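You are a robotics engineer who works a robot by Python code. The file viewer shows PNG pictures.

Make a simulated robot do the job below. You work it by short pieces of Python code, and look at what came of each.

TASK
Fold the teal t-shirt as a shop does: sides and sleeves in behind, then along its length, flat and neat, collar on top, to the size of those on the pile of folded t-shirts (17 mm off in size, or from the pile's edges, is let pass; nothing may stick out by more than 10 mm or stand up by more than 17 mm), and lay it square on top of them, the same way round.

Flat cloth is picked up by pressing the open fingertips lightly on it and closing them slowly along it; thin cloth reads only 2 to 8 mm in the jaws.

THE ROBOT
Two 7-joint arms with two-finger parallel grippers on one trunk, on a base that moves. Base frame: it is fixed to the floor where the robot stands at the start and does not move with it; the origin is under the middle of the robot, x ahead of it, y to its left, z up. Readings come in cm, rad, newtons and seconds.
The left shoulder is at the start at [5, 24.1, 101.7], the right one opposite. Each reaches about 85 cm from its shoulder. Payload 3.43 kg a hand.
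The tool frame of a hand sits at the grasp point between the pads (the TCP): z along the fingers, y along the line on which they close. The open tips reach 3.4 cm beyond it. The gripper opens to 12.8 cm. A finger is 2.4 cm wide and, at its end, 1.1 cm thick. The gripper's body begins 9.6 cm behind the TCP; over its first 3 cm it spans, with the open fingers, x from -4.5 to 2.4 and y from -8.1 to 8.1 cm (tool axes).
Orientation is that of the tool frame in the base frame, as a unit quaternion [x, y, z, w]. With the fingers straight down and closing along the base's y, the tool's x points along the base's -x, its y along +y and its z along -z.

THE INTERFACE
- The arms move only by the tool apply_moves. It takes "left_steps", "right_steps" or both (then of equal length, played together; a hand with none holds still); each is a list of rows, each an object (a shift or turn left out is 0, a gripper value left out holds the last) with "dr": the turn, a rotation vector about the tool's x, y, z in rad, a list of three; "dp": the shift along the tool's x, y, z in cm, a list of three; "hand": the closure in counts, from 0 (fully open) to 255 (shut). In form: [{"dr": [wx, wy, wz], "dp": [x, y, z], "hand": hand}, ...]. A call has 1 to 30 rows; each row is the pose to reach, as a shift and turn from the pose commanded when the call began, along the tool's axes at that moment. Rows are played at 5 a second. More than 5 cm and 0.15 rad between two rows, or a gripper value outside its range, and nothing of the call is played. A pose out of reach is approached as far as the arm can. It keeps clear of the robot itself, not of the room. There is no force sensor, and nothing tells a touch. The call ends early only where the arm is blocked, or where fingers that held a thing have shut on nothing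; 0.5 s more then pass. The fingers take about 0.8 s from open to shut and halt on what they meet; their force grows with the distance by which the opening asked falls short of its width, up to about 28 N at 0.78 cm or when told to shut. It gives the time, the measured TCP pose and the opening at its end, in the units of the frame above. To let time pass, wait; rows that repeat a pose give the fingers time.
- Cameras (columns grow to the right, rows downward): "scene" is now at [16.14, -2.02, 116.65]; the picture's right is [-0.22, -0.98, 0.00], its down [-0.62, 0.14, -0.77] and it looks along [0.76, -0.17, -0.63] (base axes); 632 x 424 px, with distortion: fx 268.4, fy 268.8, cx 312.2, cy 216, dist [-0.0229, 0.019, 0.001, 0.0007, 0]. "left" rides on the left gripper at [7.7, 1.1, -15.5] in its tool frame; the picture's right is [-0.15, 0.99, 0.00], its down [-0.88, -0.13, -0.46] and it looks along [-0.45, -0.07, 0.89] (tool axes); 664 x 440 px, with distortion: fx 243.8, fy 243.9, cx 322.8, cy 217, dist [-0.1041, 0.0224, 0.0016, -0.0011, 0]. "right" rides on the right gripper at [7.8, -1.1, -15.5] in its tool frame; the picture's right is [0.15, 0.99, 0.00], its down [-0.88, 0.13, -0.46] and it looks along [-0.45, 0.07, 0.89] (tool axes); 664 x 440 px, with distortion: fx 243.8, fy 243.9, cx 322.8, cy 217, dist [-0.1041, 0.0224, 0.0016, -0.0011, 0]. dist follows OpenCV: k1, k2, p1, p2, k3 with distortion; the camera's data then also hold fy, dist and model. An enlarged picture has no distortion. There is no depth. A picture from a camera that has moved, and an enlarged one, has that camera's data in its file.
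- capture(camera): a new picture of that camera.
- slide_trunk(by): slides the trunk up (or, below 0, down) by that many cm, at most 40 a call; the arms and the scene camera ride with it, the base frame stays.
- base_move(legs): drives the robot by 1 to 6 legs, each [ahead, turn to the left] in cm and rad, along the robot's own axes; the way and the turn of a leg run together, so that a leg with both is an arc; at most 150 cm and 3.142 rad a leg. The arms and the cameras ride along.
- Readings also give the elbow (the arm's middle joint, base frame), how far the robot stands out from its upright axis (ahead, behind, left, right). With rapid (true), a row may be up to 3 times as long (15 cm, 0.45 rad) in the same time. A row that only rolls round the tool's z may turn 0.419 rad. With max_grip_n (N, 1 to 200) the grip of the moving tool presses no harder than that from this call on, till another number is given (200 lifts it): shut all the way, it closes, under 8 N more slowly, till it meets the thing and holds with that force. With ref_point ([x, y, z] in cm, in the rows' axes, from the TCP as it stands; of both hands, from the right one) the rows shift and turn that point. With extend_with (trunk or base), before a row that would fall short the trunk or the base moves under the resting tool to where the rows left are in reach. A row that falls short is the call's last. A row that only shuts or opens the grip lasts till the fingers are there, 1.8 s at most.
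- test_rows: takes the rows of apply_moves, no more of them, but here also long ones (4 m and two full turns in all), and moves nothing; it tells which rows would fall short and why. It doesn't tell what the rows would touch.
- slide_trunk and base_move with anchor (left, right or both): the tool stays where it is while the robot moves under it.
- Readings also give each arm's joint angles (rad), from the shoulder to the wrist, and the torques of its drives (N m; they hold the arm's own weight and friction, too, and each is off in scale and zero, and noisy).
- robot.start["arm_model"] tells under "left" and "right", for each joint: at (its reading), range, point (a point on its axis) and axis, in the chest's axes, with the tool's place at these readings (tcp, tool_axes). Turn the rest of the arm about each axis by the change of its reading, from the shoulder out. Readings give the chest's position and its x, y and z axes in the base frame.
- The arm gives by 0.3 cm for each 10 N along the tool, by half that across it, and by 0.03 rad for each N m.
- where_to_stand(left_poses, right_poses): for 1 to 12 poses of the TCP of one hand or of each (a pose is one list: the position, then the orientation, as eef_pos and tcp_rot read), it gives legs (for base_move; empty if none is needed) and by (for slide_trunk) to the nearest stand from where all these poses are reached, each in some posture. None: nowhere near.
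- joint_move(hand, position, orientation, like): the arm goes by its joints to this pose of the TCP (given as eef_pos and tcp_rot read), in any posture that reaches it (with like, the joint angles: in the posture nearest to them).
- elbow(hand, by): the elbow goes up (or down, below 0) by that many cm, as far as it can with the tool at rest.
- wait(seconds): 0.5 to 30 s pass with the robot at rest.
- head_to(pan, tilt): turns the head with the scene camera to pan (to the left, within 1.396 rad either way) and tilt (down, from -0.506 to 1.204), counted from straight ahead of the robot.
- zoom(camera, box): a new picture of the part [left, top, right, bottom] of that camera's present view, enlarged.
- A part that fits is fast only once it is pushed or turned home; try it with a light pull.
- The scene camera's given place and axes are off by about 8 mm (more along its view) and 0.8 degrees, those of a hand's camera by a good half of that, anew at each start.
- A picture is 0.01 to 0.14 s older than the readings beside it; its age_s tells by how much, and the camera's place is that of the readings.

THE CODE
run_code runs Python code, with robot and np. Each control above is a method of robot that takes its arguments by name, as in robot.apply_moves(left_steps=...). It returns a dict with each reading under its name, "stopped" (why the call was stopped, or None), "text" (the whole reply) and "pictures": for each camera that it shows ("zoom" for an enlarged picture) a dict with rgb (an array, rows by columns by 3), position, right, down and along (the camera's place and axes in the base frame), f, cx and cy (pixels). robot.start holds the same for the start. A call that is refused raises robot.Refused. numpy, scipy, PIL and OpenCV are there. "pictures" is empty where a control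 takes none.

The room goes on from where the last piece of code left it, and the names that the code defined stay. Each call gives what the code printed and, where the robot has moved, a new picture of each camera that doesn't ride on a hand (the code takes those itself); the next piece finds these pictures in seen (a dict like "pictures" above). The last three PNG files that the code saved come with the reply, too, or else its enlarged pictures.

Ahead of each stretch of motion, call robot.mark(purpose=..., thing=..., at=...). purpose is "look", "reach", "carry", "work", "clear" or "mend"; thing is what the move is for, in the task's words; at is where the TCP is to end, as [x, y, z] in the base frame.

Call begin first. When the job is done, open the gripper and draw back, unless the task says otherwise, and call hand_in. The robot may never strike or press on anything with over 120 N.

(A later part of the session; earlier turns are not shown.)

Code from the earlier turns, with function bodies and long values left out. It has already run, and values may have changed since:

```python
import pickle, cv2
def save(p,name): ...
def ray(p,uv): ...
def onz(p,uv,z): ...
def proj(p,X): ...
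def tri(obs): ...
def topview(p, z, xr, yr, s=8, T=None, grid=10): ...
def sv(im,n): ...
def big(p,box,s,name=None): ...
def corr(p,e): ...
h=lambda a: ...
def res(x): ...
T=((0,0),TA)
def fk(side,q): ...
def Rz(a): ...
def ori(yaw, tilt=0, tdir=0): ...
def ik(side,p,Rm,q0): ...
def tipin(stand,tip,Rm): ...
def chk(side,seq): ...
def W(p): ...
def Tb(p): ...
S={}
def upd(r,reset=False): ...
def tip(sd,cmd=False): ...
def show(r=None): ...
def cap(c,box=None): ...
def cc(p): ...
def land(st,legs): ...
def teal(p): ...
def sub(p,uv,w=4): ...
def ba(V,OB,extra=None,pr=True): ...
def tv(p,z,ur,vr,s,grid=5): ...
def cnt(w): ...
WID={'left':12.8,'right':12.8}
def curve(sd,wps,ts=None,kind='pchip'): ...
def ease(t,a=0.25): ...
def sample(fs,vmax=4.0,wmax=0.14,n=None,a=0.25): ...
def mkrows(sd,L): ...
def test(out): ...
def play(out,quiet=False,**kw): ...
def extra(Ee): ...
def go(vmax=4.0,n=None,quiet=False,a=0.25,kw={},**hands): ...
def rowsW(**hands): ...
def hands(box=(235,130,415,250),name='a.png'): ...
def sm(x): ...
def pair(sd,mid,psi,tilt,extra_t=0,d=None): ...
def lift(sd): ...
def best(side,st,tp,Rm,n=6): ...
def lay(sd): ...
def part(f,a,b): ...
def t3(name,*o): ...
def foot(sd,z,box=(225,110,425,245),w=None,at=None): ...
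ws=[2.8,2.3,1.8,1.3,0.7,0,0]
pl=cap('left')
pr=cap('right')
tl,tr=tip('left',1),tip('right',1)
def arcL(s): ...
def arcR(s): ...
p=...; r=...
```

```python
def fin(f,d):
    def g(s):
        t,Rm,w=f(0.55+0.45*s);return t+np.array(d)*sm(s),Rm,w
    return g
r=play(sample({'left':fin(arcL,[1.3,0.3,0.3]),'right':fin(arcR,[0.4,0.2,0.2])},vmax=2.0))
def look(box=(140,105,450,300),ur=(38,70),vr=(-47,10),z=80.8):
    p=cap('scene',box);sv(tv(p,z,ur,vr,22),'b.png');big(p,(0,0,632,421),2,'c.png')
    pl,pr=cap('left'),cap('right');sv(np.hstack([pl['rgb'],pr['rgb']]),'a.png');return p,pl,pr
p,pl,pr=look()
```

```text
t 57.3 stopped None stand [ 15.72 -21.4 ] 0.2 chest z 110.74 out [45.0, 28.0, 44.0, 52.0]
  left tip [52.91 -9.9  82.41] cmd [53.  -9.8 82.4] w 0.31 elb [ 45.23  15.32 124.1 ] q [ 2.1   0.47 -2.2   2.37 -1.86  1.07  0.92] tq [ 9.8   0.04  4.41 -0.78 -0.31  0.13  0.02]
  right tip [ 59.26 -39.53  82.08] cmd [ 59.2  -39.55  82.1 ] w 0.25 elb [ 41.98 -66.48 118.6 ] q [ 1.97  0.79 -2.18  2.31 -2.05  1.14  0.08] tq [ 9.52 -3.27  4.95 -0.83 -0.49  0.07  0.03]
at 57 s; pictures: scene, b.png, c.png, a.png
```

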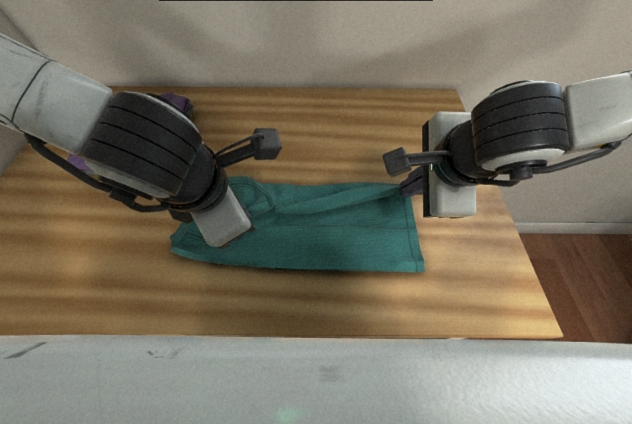

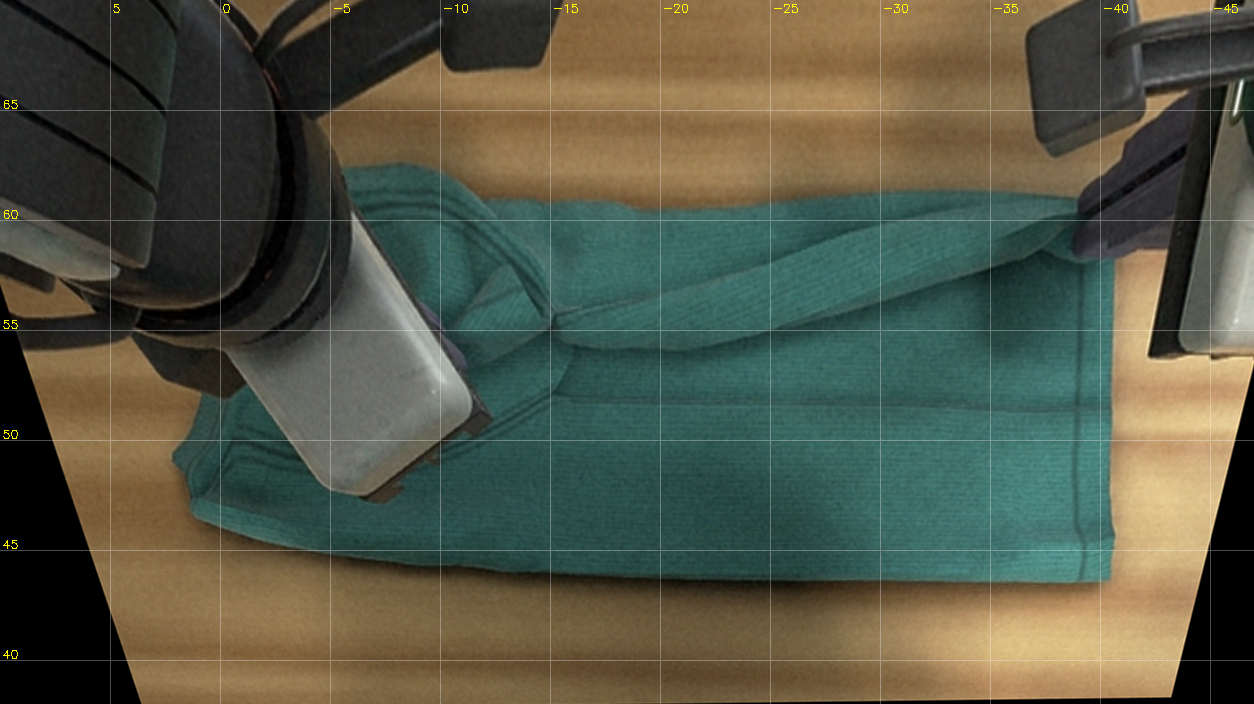

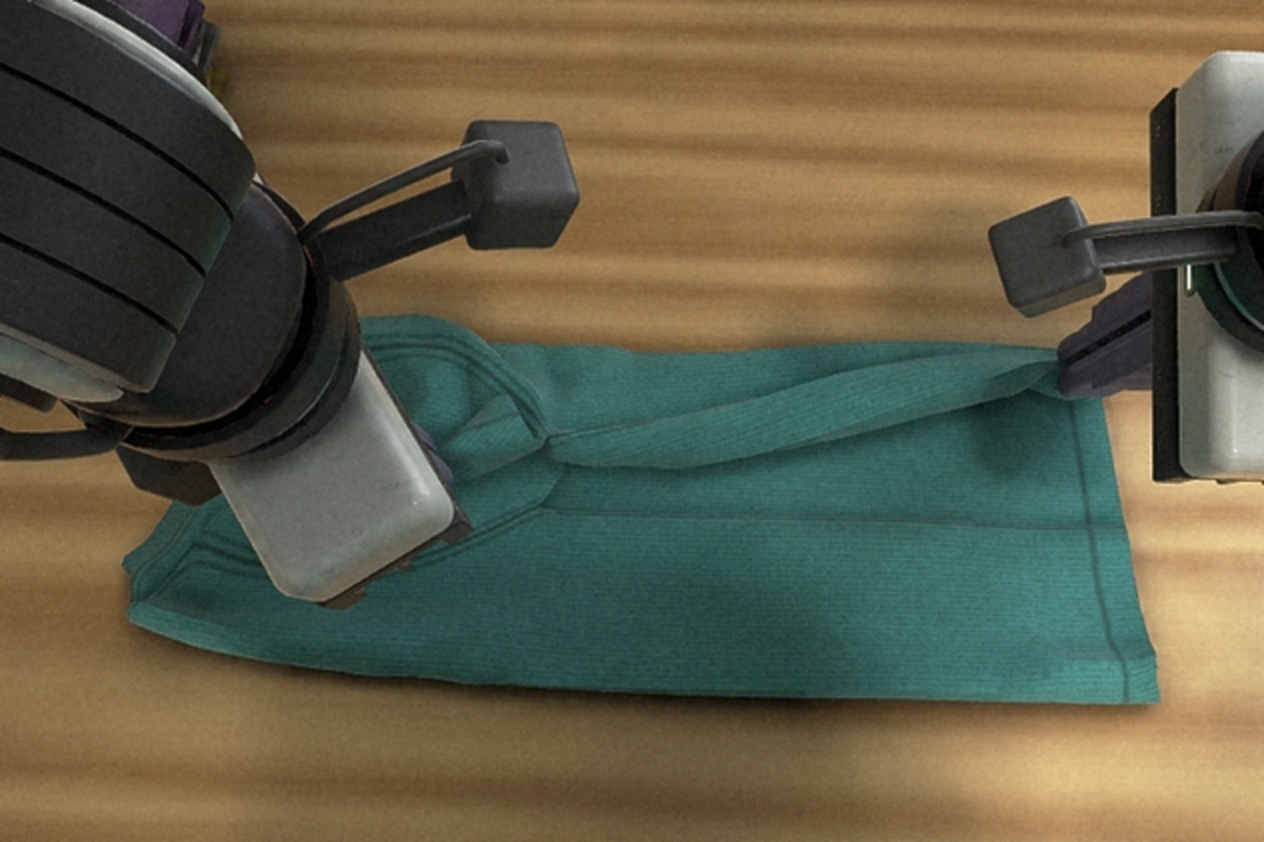

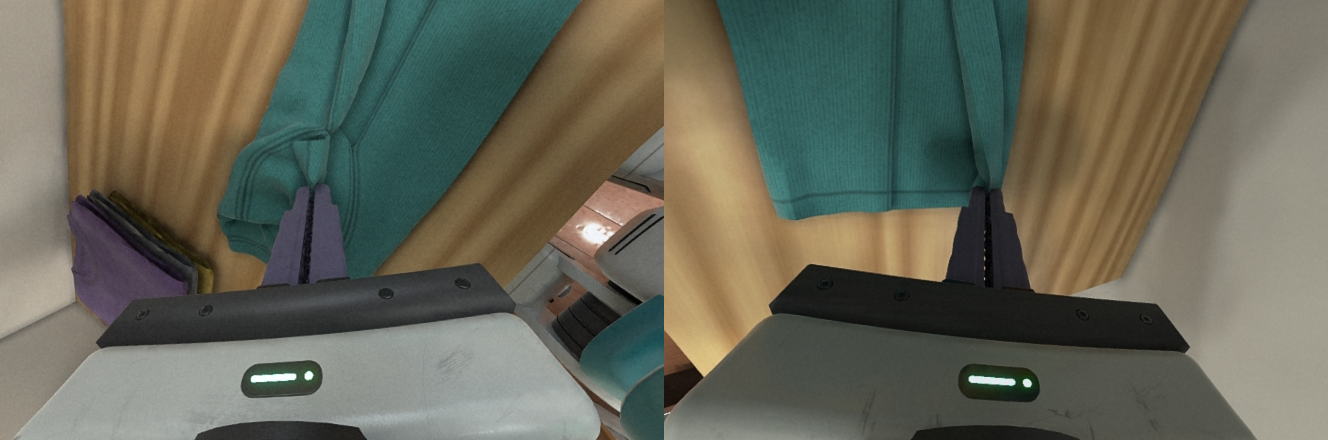

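```python
za=cap('left',(190,80,430,290));zb=cap('right',(230,60,440,240));zc=cap('scene',(215,160,320,230))
big(za,(0,0,664,440),2,'a.png');big(zb,(0,0,664,440),2,'b.png');save(zc,'c.png')
```

```text
at 57 s; pictures: a.png, b.png, c.png
```

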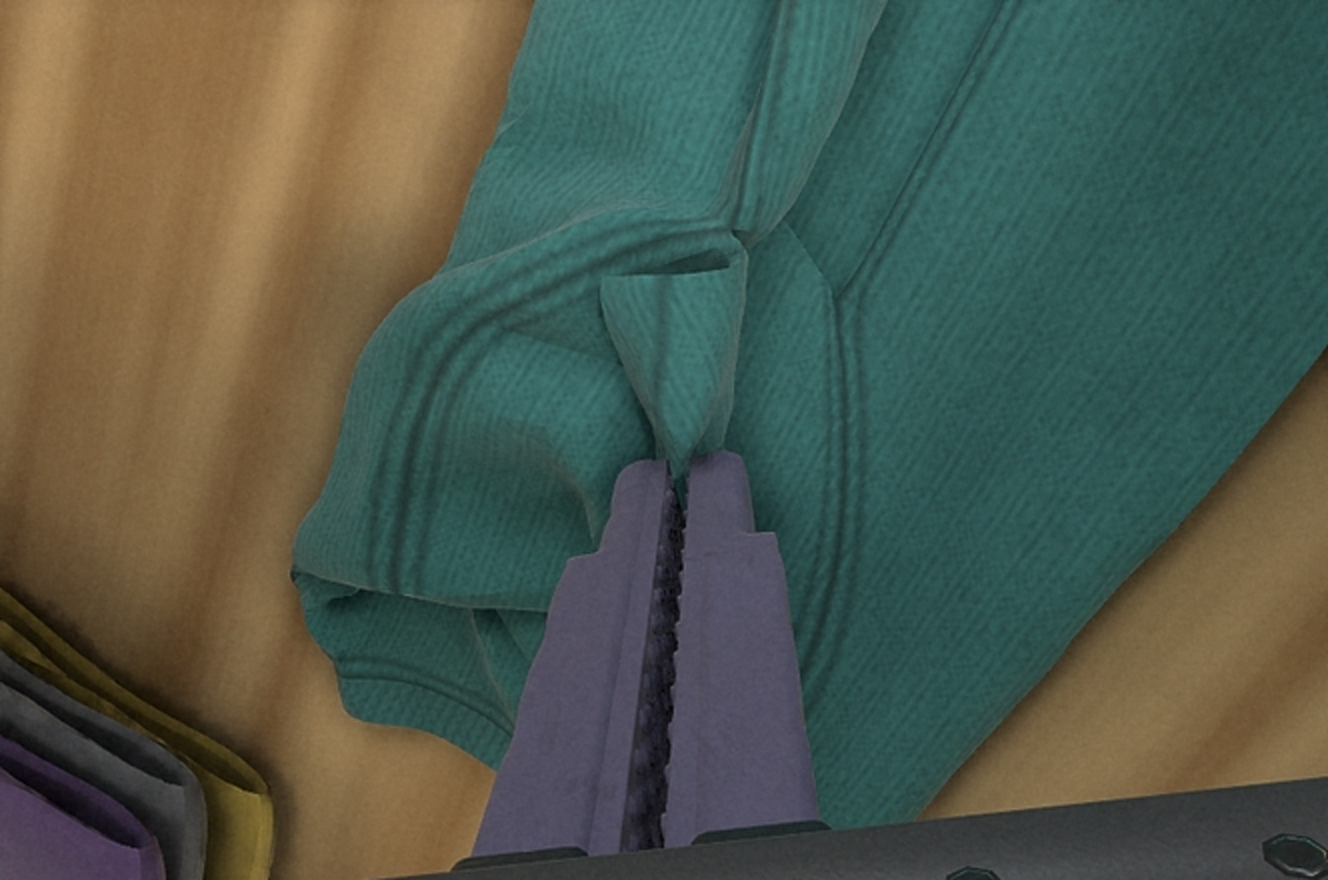

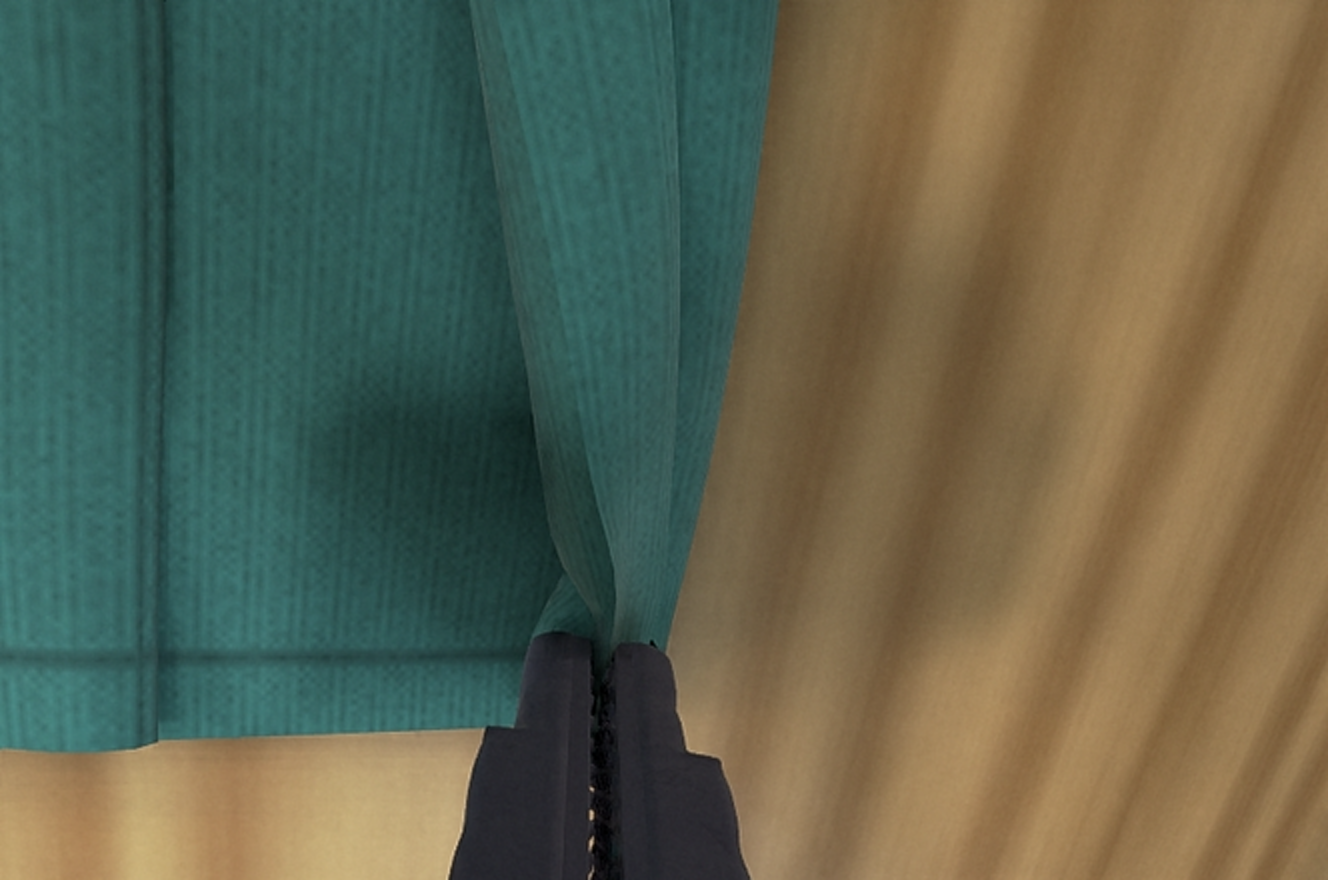

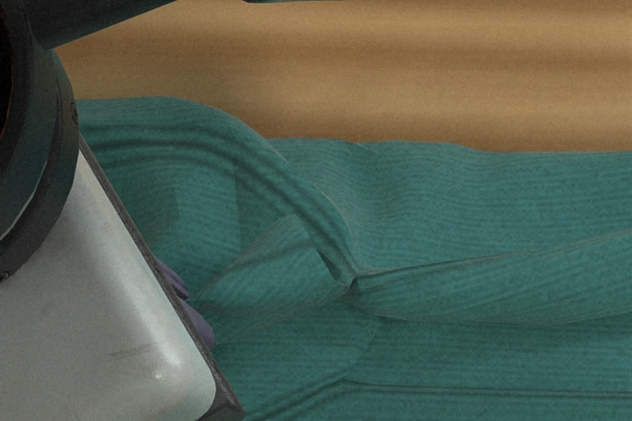

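```python
A_,C_=cc(za),cc(zc)
for n,a,c in(('armpit',(738,234),(355,280)),('cuffbot',(603,277),(295,214)),('ap1',(836,295),(347,381))):
    X,e=tri([(A_,h(a)),(C_,c)]);print(n,Tb(X),e)
def match(pa,ua,pb,curveb):
    cb=np.array(curveb,float);t=np.linspace(0,len(cb)-1,200);cb=np.stack([np.interp(t,np.arange(len(cb)),cb[:,i]) for i in(0,1)],1)
    R=[tri([(pa,ua),(pb,u)]) for u in cb];i=int(np.argmin([x[1][0] for x in R]));return Tb(R[i][0]),R[i][1],cb[i]
seamC=[(352,272),(322,222),(285,185),(240,155),(200,140),(160,134),(120,136),(85,142)]
for a in[(650,228),(560,268),(480,318),(425,385),(400,470),(396,560)]:print(match(A_,h(a),C_,seamC))
sv(tv(pl,81,(42,68),(-35,8),25),'a.png')
```

```text
armpit [ 54.62 -15.39  82.26] [0.09, 0.09]
cuffbot [ 56.67 -13.47  82.68] [0.1, 0.1]
ap1 [ 52.8  -14.94  79.39] [0.11, 0.11]
(array([ 56.53, -14.51,  81.67]), [0.01, 0.01], array([330.89, 236.82]))
(array([ 57.37, -13.22,  83.21]), [0.0, 0.0], array([283.19, 183.79]))
(array([ 58.77, -11.39,  82.92]), [0.0, 0.0], array([229.15, 150.93]))
(array([59.8 , -9.16, 82.33]), [0.0, 0.0], array([164.42, 134.66]))
(array([60.35, -6.31, 81.18]), [0.0, 0.0], array([ 85., 142.]))
(array([56.2 , -8.37, 87.23]), [0.38, 0.38], array([ 85., 142.]))
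at 57 s; pictures: a.png
```

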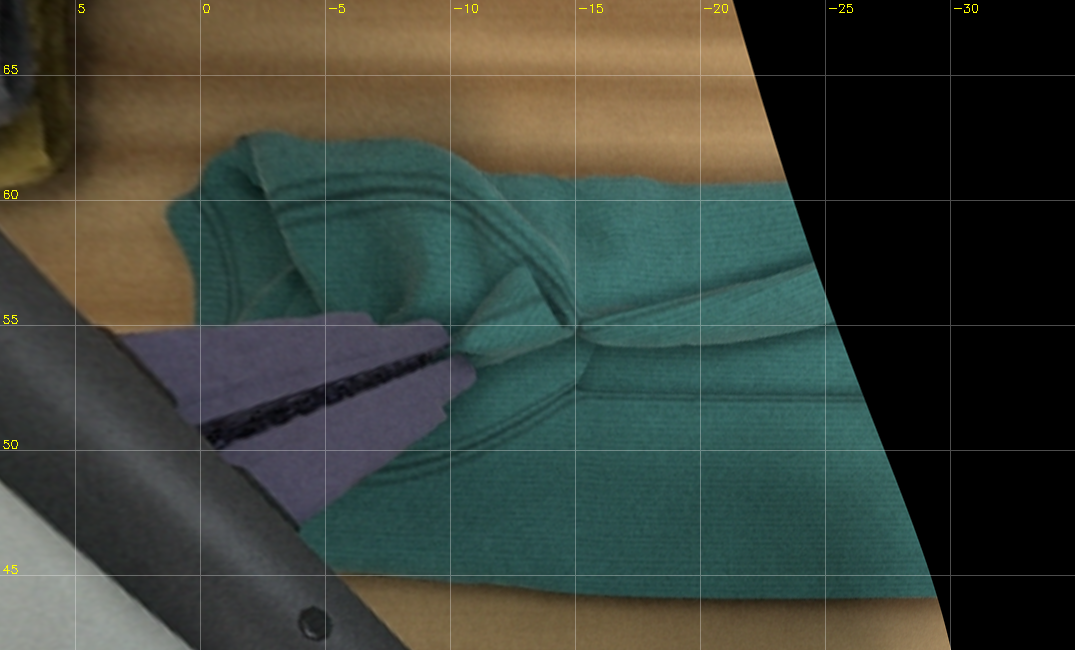

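```python
robot.mark(purpose='clear',thing='teal t-shirt (let go, stroking the edges flat)',at=list(W([55,-42,94])))
tl,tr=tip('left',1),tip('right',1)
nl=np.array([-0.84,-0.55,0])
o1=rowsW(left=[(tl,None,1.6),(tl+nl*0.4,None,2.6),(tl+nl*0.9,None,3.0)],right=[(tr,None,1.6),(tr+[-0.4,0,0],None,2.6),(tr+[-0.9,0,0],None,3.0)])
S0=dict(S);W0=dict(WID)
for sd in o1:S['c'+sd]=o1[sd][-1][:2];WID[sd]=3.0
o2=sample({'left':curve('left',[(tl+nl*3.5+[0,0,-.1],ori(123,11,0)),(tl+nl*6+[0,0,0.2],ori(123,4,0)),((47.5,-10,88),ori(115,0,0)),((50,3,95),ori(95))],ts=[0.25,0.5,0.68,1]),
 'right':curve('right',[(tr+[-3.2,0,-.3],ori(-91,14,0)),(tr+[-5.6,0,-.3],ori(-91,4,0)),((53,-40.5,87),ori(-91,0,0)),((53,-45,93),ori(-91))],ts=[0.25,0.5,0.68,1])},n=16,a=0.12)
S.update(S0);WID.update(W0)
out={sd:o1[sd]+o2[sd] for sd in o1};r=test(out)
if 'every row' in r['text']:
    r=play(out);p,pl,pr=look()
```

```text
TEST 19 rows: every row is in reach
t 66.6 stopped None stand [ 15.72 -21.4 ] 0.2 chest z 110.76 out [44.0, 28.0, 56.0, 55.0]
  left tip [49.93  3.   95.  ] cmd [50.  3. 95.] w 3.01 elb [ 33.68  28.39 121.7 ] q [ 2.3   1.03 -2.    2.18 -1.16  1.55 -0.42] tq [ 8.03 -4.34  5.37 -2.38  0.09 -0.08  0.06]
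  right tip [ 52.97 -44.98  93.02] cmd [ 53. -45.  93.] w 2.94 elb [ 36.26 -70.04 121.3 ] q [ 2.2   0.97 -1.99  2.1  -1.22  1.5  -0.51] tq [ 9.18 -4.82  5.51 -2.4  -0.01  0.17  0.05]
at 67 s; pictures: scene, b.png, c.png, a.png
```

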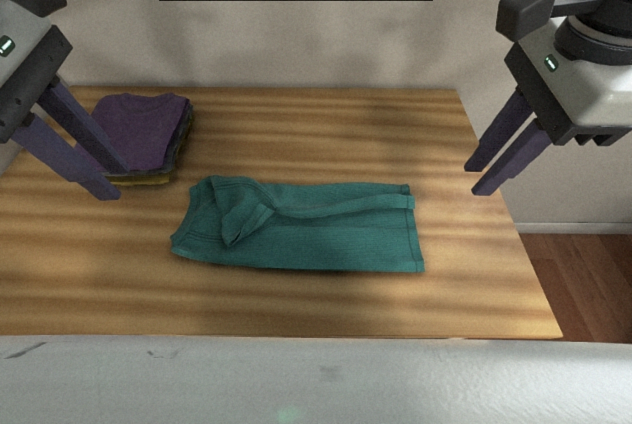

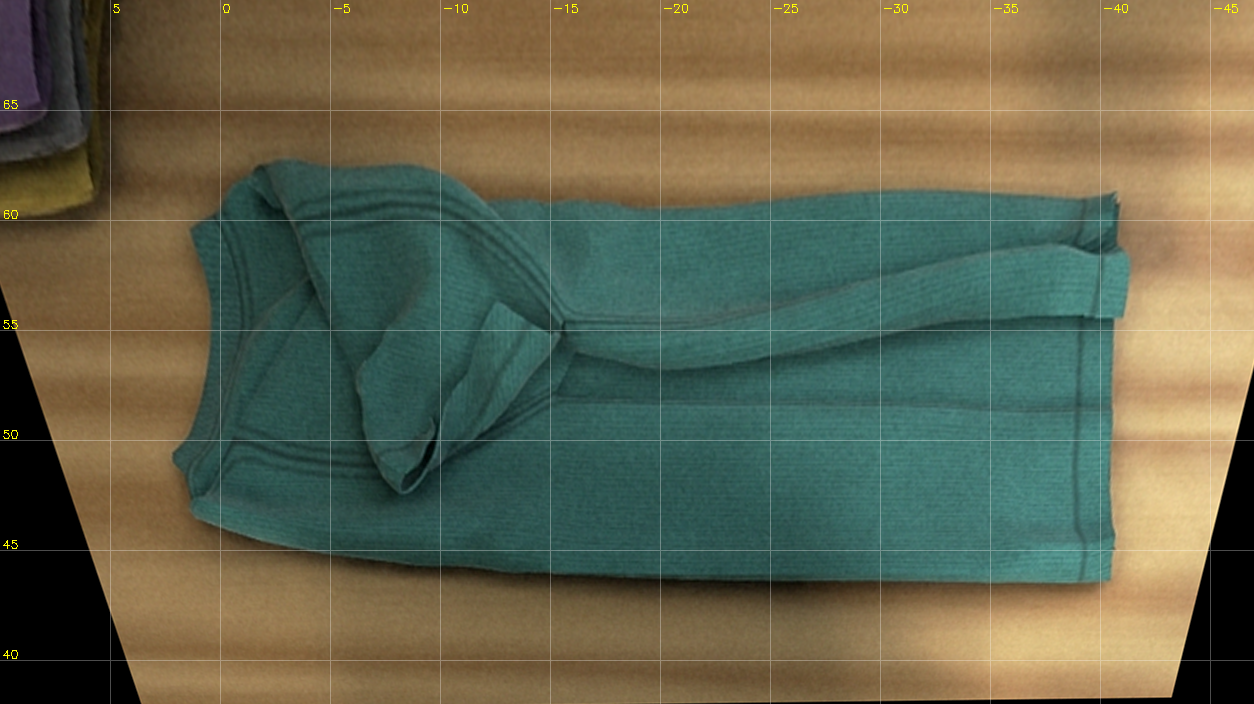

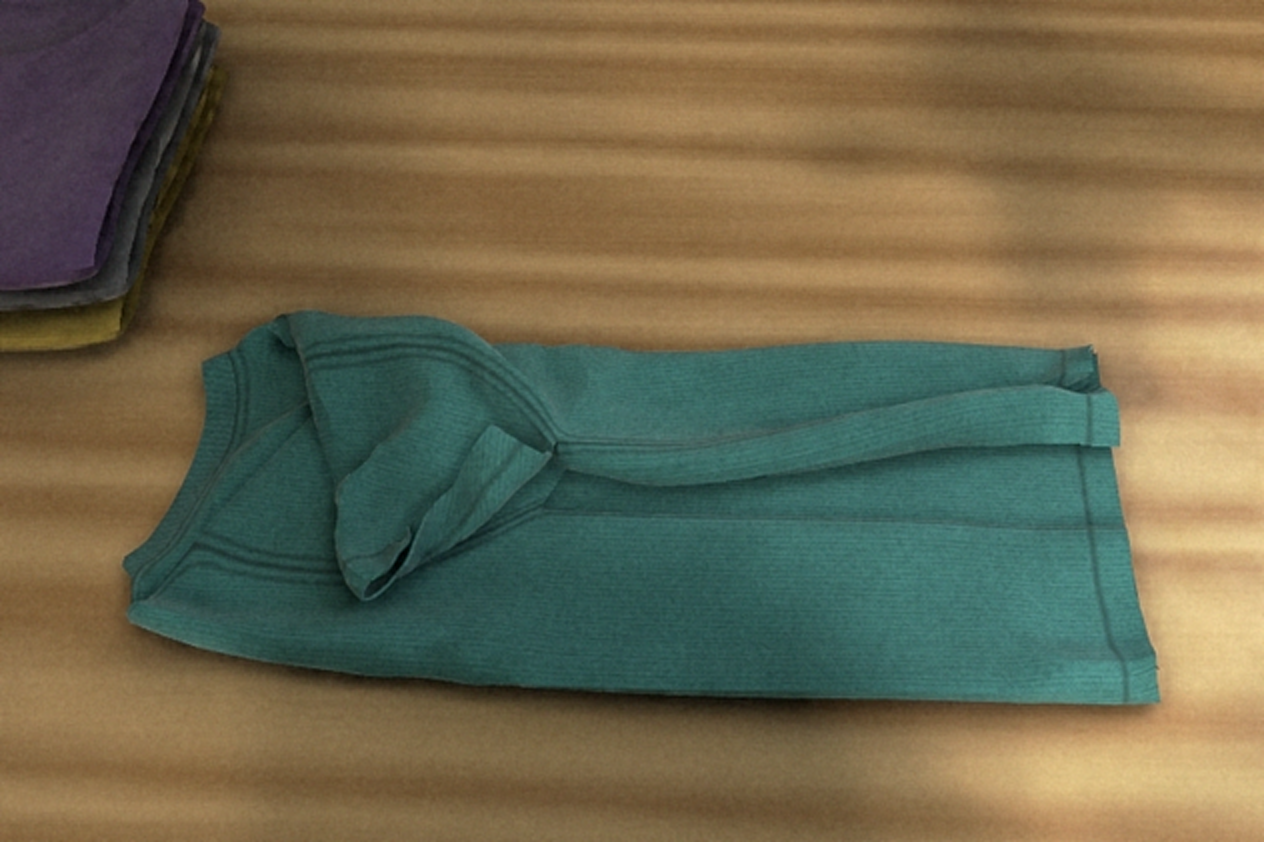

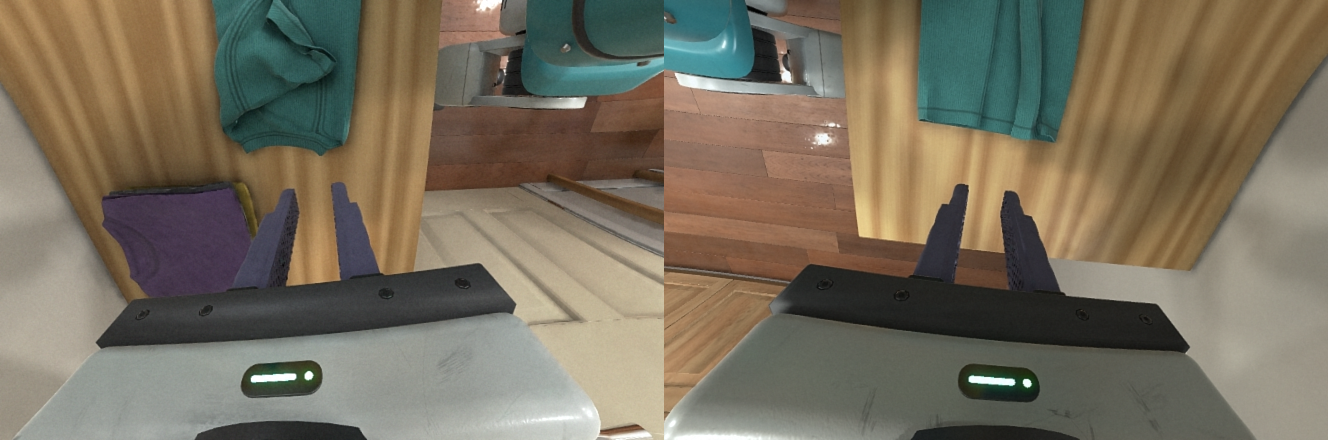

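```python
from scipy import ndimage as ndi
def hmap(views,ur,vr,zs,s=12,win=0.55):
    out=[]
    for z in zs:
        G=[];M=[]
        for p in views:
            im=topview(cc(p),z,ur,vr,s,T,0).astype(np.float32);g=np.log(im[...,1]+8);m=im.sum(2)>0
            g=ndi.gaussian_filter(g,0.6)-ndi.gaussian_filter(g,0.8*s);G.append(g);M.append(m)
        sc=0;n=0
        for i in range(len(G)):
            for j in range(i):
                f=lambda a:ndi.gaussian_filter(a,win*s)
                a,b=G[i],G[j];ma,mb=f(a),f(b);c=(f(a*b)-ma*mb)/np.sqrt(np.maximum(f(a*a)-ma*ma,1e-6)*np.maximum(f(b*b)-mb*mb,1e-6))
                m=M[i]&M[j];sc=sc+c*m;n=n+m
        out.append(sc/np.maximum(n,1))
    out=np.array(out);return np.array(zs)[out.argmax(0)],out.max(0)
def showh(Hm,Q,ur,vr,s,z0,z1,name,step=2):
    im=cv2.applyColorMap(np.uint8(np.clip((Hm-z0)/(z1-z0),0,1)*255),cv2.COLORMAP_TURBO)[...,::-1].copy();im[Q<0.35]=90
    k=2;im=cv2.resize(im,None,fx=k,fy=k,interpolation=cv2.INTER_NEAREST)
    for u in np.arange(np.ceil(ur[0]/step)*step+step,ur[1],step):
        for v in np.arange(np.ceil(vr[0]/step)*step+step,vr[1],step):
            i,j=int((ur[1]-u)*s),int((vr[1]-v)*s)
            if Q[i,j]>0.35:cv2.putText(im,'%.1f'%(Hm[i,j]-z0),(j*k-12,i*k+4),0,0.4,(0,0,0),1)
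        cv2.putText(im,'%g'%u,(0,int((ur[1]-u)*s*k)+4),0,0.45,(255,255,255),1)
    for v in np.arange(np.ceil(vr[0]/step)*step+step,vr[1],step):cv2.putText(im,'%g'%v,(int((vr[1]-v)*s*k)-10,12),0,0.45,(255,255,255),1)
    sv(im,name)
za=cap('left',(170,0,410,160));zb=cap('right',(230,0,455,150));zc=cap('scene',(160,165,320,275));zd=cap('scene',(290,170,440,280))
big(za,(0,0,664,440),2,'a.png');big(zb,(0,0,664,440),2,'b.png')
ur,vr=(42,66),(-20,5);Hm,Q=hmap([za,zc],ur,vr,np.arange(79.4,85,0.12));showh(Hm,Q,ur,vr,12,79.7,84.5,'c.png')
```

```text
at 67 s; pictures: a.png, b.png, c.png
```

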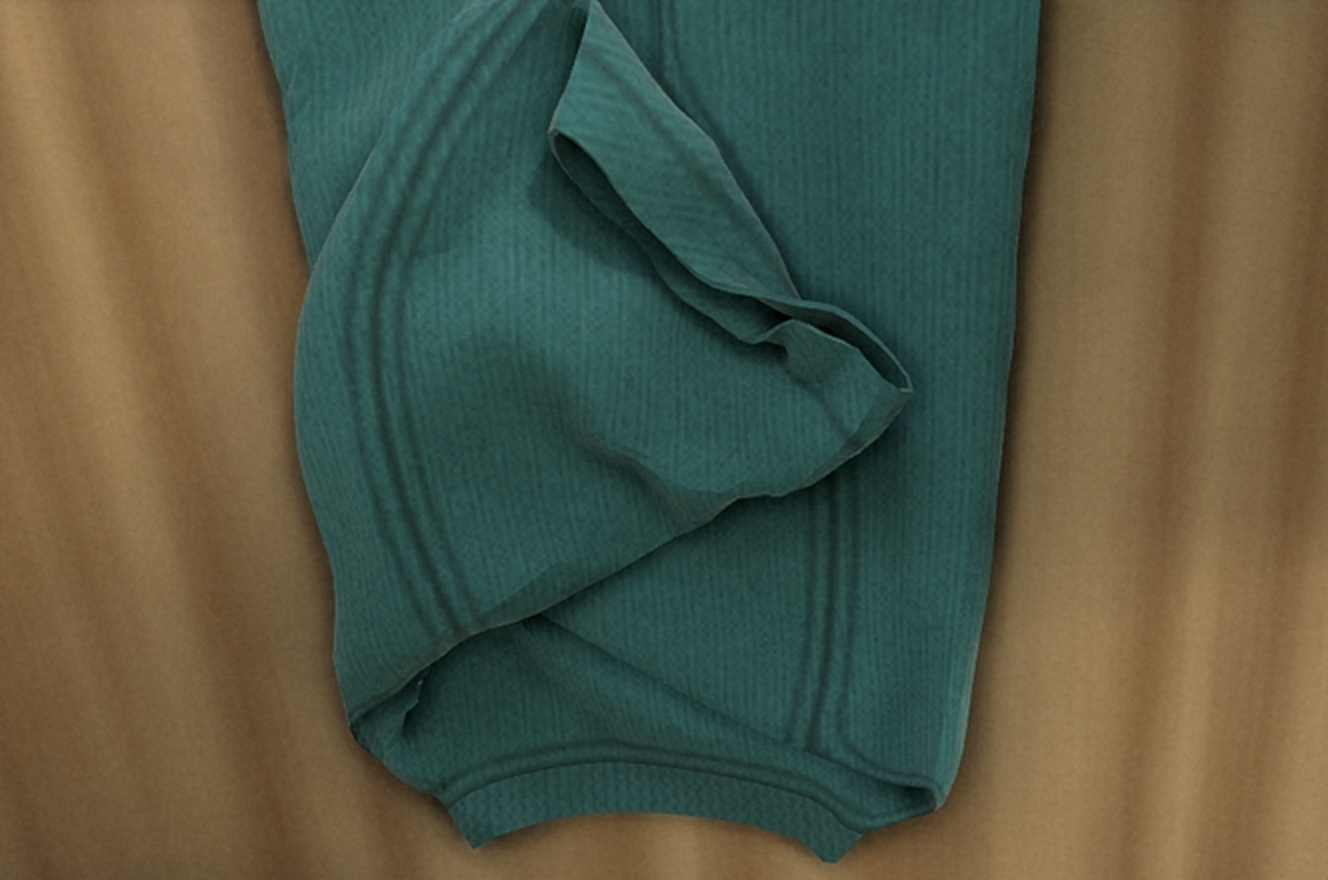

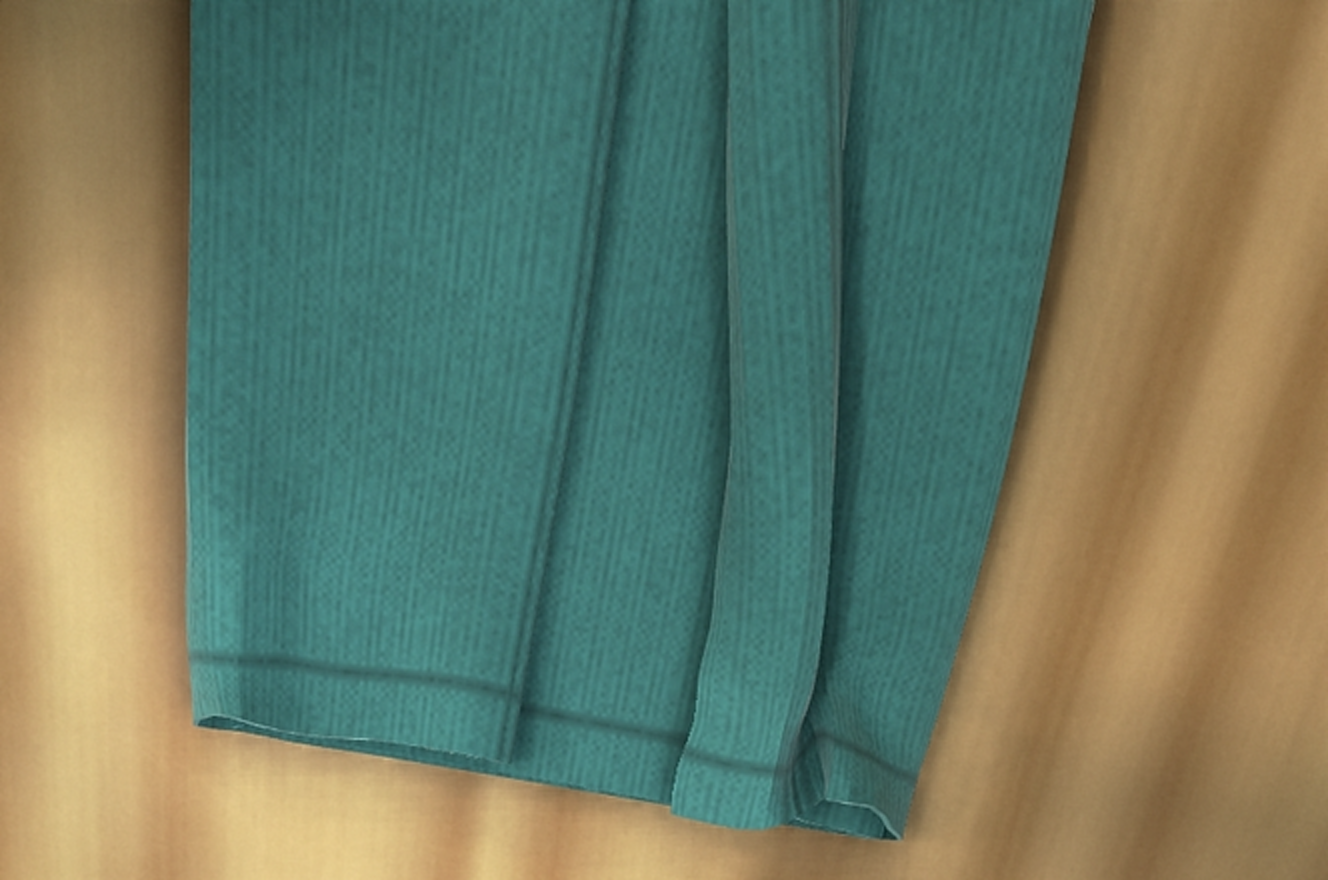

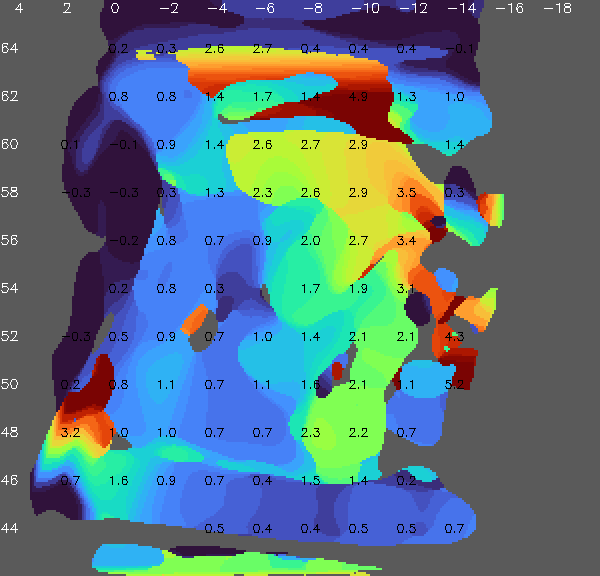

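```python
zb2=cap('right',(240,0,440,75));zb3=cap('right',(240,60,440,150))
ur,vr=(41,65),(-43,-24);Hm,Q=hmap([zb,zd],ur,vr,np.arange(79.2,83.6,0.1),s=16,win=0.45);showh(Hm,Q,ur,vr,16,79.7,83.5,'c.png',step=1.5)
ur,vr=(42,65),(-17,4);Hm2,Q2=hmap([za,zc],ur,vr,np.arange(79.2,84.5,0.1),s=16,win=0.45);showh(Hm2,Q2,ur,vr,16,79.7,84.5,'b.png',step=1.5)
sv(np.hstack([tv(za,82.2,(42,65),(-17,4),28,1),tv(zc,82.2,(42,65),(-17,4),28,1)]),'a.png')
```

```text
at 67 s; pictures: c.png, b.png, a.png
```

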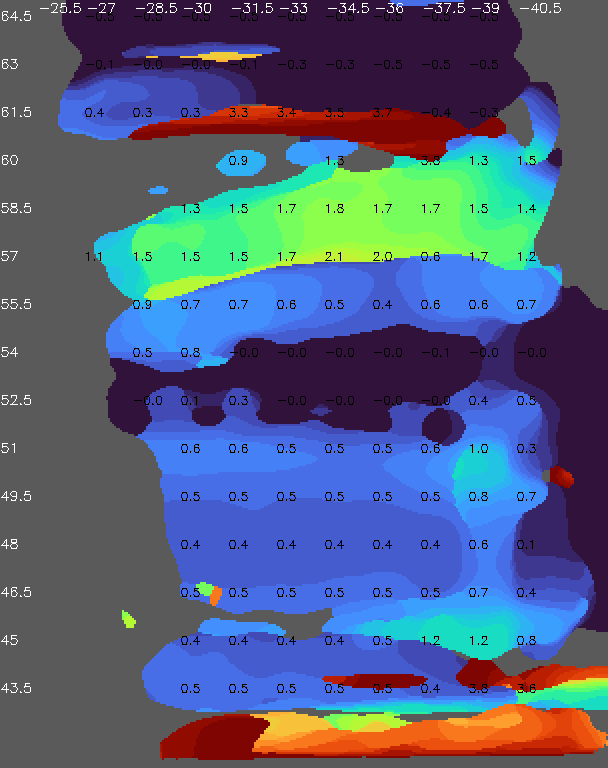

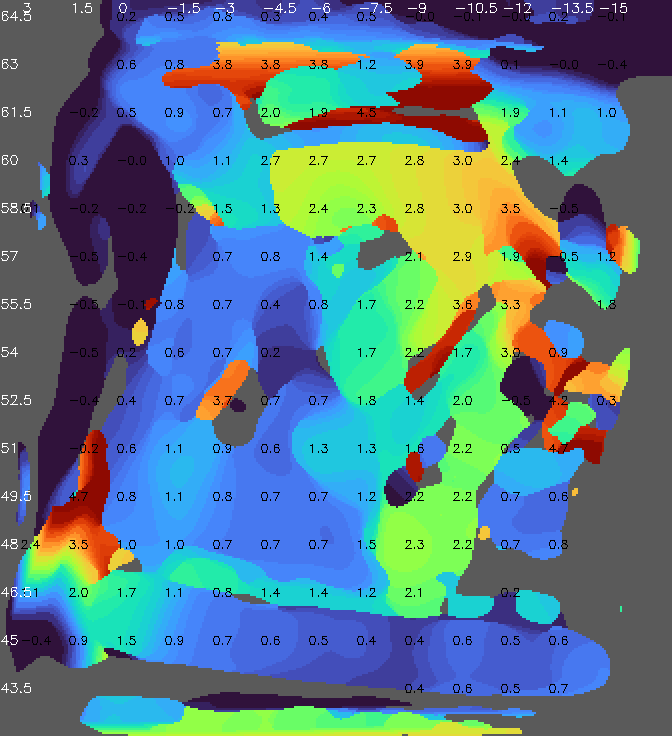

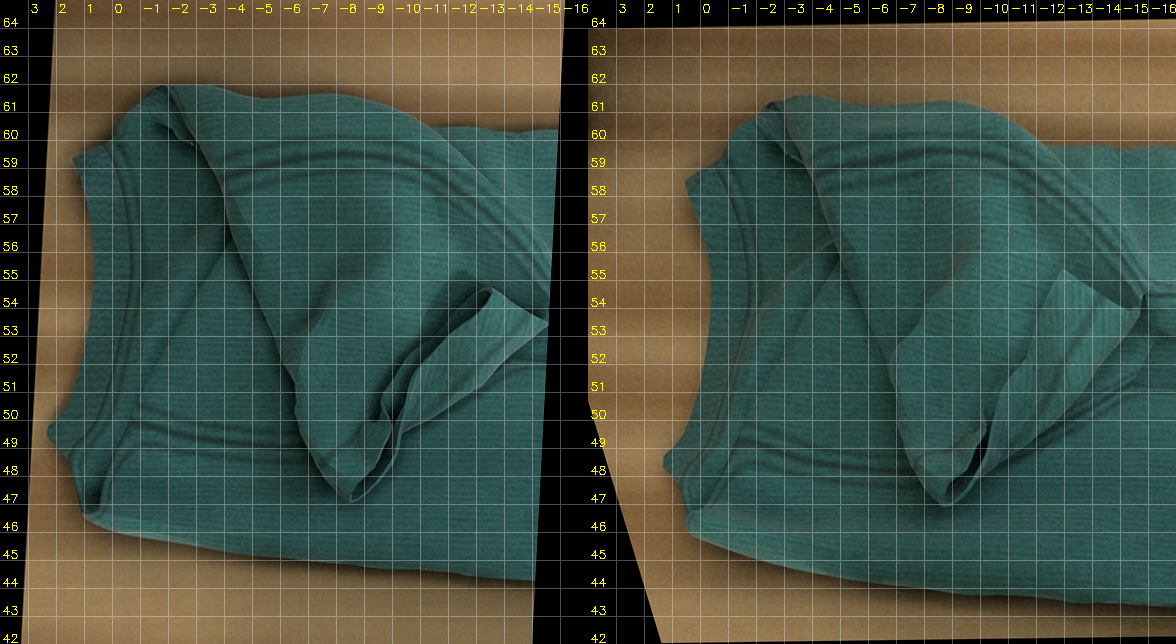

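```python
def farpin(P_,w,tilt,yaw=-90,dirn=0):
    # centre tip so that the finger on the +dirn side has its tip centre at P_; fingers tilt away from it
    Rm=ori(yaw,tilt,dirn+180);e=Rz(np.radians(dirn))@np.array([1.,0,0]);y=Rm[:,1]*np.sign(Rm[:,1]@e)
    return np.array(P_,float)-y*(w/2+0.55),Rm,w
robot.mark(purpose='mend',thing='teal t-shirt (smooth the rolled edge of the second flap)',at=list(W([59.4,-35.5,84])))
t0,Rr,_=farpin((60.25,-35.5,80.55),0.6,8)
out=sample({'right':curve('right',[((59,-37,87),Rr,0.6),(t0+[0,0,2.6],Rr,0.6)],ts=[0.7,1]),'left':curve('left',[((58,-3,89),ori(92),0.8),((59.9,-4.9,85),ori(92),0.8)],ts=[0.7,1])},vmax=3)
r=test(out)
if 'every row' in r['text']:
    r=play(out);sv(np.hstack([foot('left',82.3),foot('right',81.5,at=t0)]),'a.png')
```

```text
TEST 9 rows: every row is in reach
t 69.0 stopped None stand [ 15.72 -21.4 ] 0.2 chest z 110.75 out [53.0, 28.0, 48.0, 45.0]
  left tip [59.87 -4.92 85.03] cmd [59.9 -4.9 85. ] w 0.74 elb [ 44.5   19.53 120.2 ] q [ 1.98  0.63 -2.05  1.83 -1.31  1.28 -0.45] tq [11.43 -0.68  6.46 -1.4  -0.07 -0.09 -0.02]
  right tip [ 59.44 -35.47  83.28] cmd [ 59.41 -35.5   83.27] w 0.68 elb [ 47.09 -59.18 118.7 ] q [ 1.89  0.52 -2.03  1.66 -1.18  1.33 -0.56] tq [12.71 -1.6   5.96 -1.41  0.09  0.2  -0.03]
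at 69 s; pictures: scene, a.png
```

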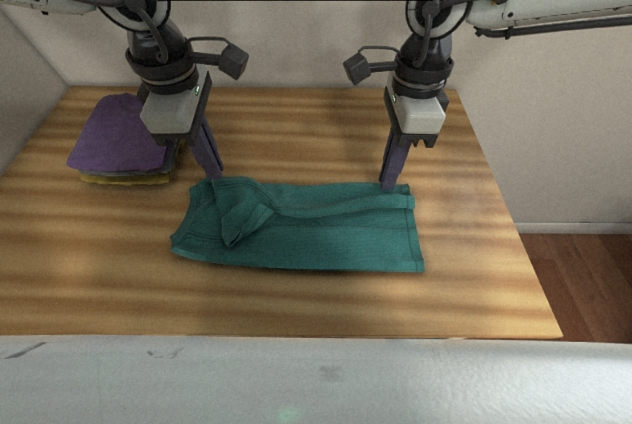

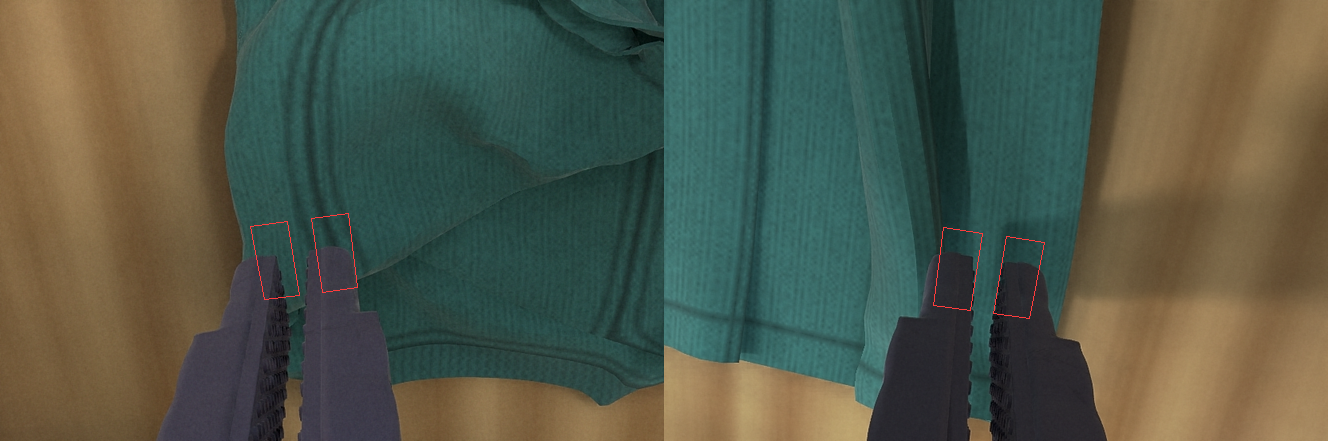

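```python
go(right=[farpin((60.55,-35.5,80.6),0.6,8)],n=4)
sv(cap('right',(225,110,425,245))['rgb'],'a.png')
```

```text
t 70.4 stopped None stand [ 15.72 -21.4 ] 0.2 chest z 110.75 out [53.0, 28.0, 48.0, 45.0]
  left tip [59.88 -4.91 85.  ] cmd [59.9 -4.9 85. ] w 0.74 elb [ 44.59  19.49 120.2 ] q [ 1.98  0.63 -2.05  1.83 -1.31  1.28 -0.45] tq [12.22 -0.92  6.47 -1.42  0.05 -0.03 -0.02]
  right tip [ 59.76 -35.45  80.75] cmd [ 59.71 -35.5   80.72] w 0.0 elb [ 47.66 -58.88 117.4 ] q [ 1.84  0.5  -2.05  1.64 -1.22  1.3  -0.56] tq [13.11 -1.22  5.47 -1.85  0.25  0.09 -0.03]
at 70 s; pictures: scene, a.png
```

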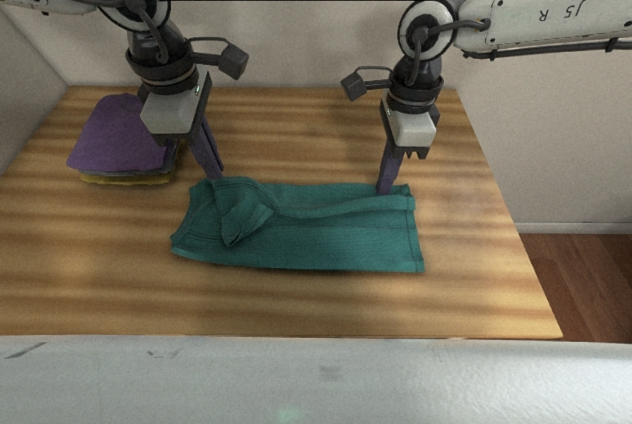

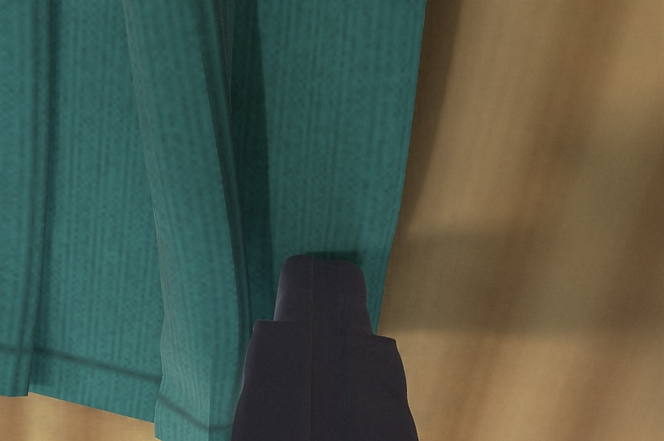

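```python
L=[farpin((60.35,-35.5,80.35),0.0,8)]*2+[farpin((60.35,-35.5,80.35),w,t) for w,t in((1.0,8),(1.8,7.5),(2.6,6.5),(3.4,5.8),(4.2,5),(5,4.5),(5.8,4),(6.4,3.7),(6.4,3.7))]
# the jaws follow about one row later than the arm: ask for each opening one row early
L=[(t,Rm,L[min(i+1,len(L)-1)][2]) for i,(t,Rm,w) in enumerate(L)]
r=play(rowsW(right=L));p,pl,pr=look()
```

```text
t 73.5 stopped None stand [ 15.72 -21.4 ] 0.2 chest z 110.75 out [51.0, 28.0, 48.0, 46.0]
  left tip [59.87 -4.91 85.01] cmd [59.9 -4.9 85. ] w 0.74 elb [ 44.59  19.49 120.2 ] q [ 1.98  0.63 -2.05  1.83 -1.31  1.28 -0.45] tq [12.39 -1.01  6.21 -1.34 -0.01 -0.03  0.  ]
  right tip [ 56.64 -35.43  80.73] cmd [ 56.61 -35.5   80.59] w 6.42 elb [ 46.26 -60.91 118.4 ] q [ 1.89  0.57 -2.07  1.87 -1.33  1.21 -0.39] tq [11.11 -1.43  4.92 -1.08  0.27  0.11  0.01]
at 74 s; pictures: scene, b.png, c.png, a.png
```

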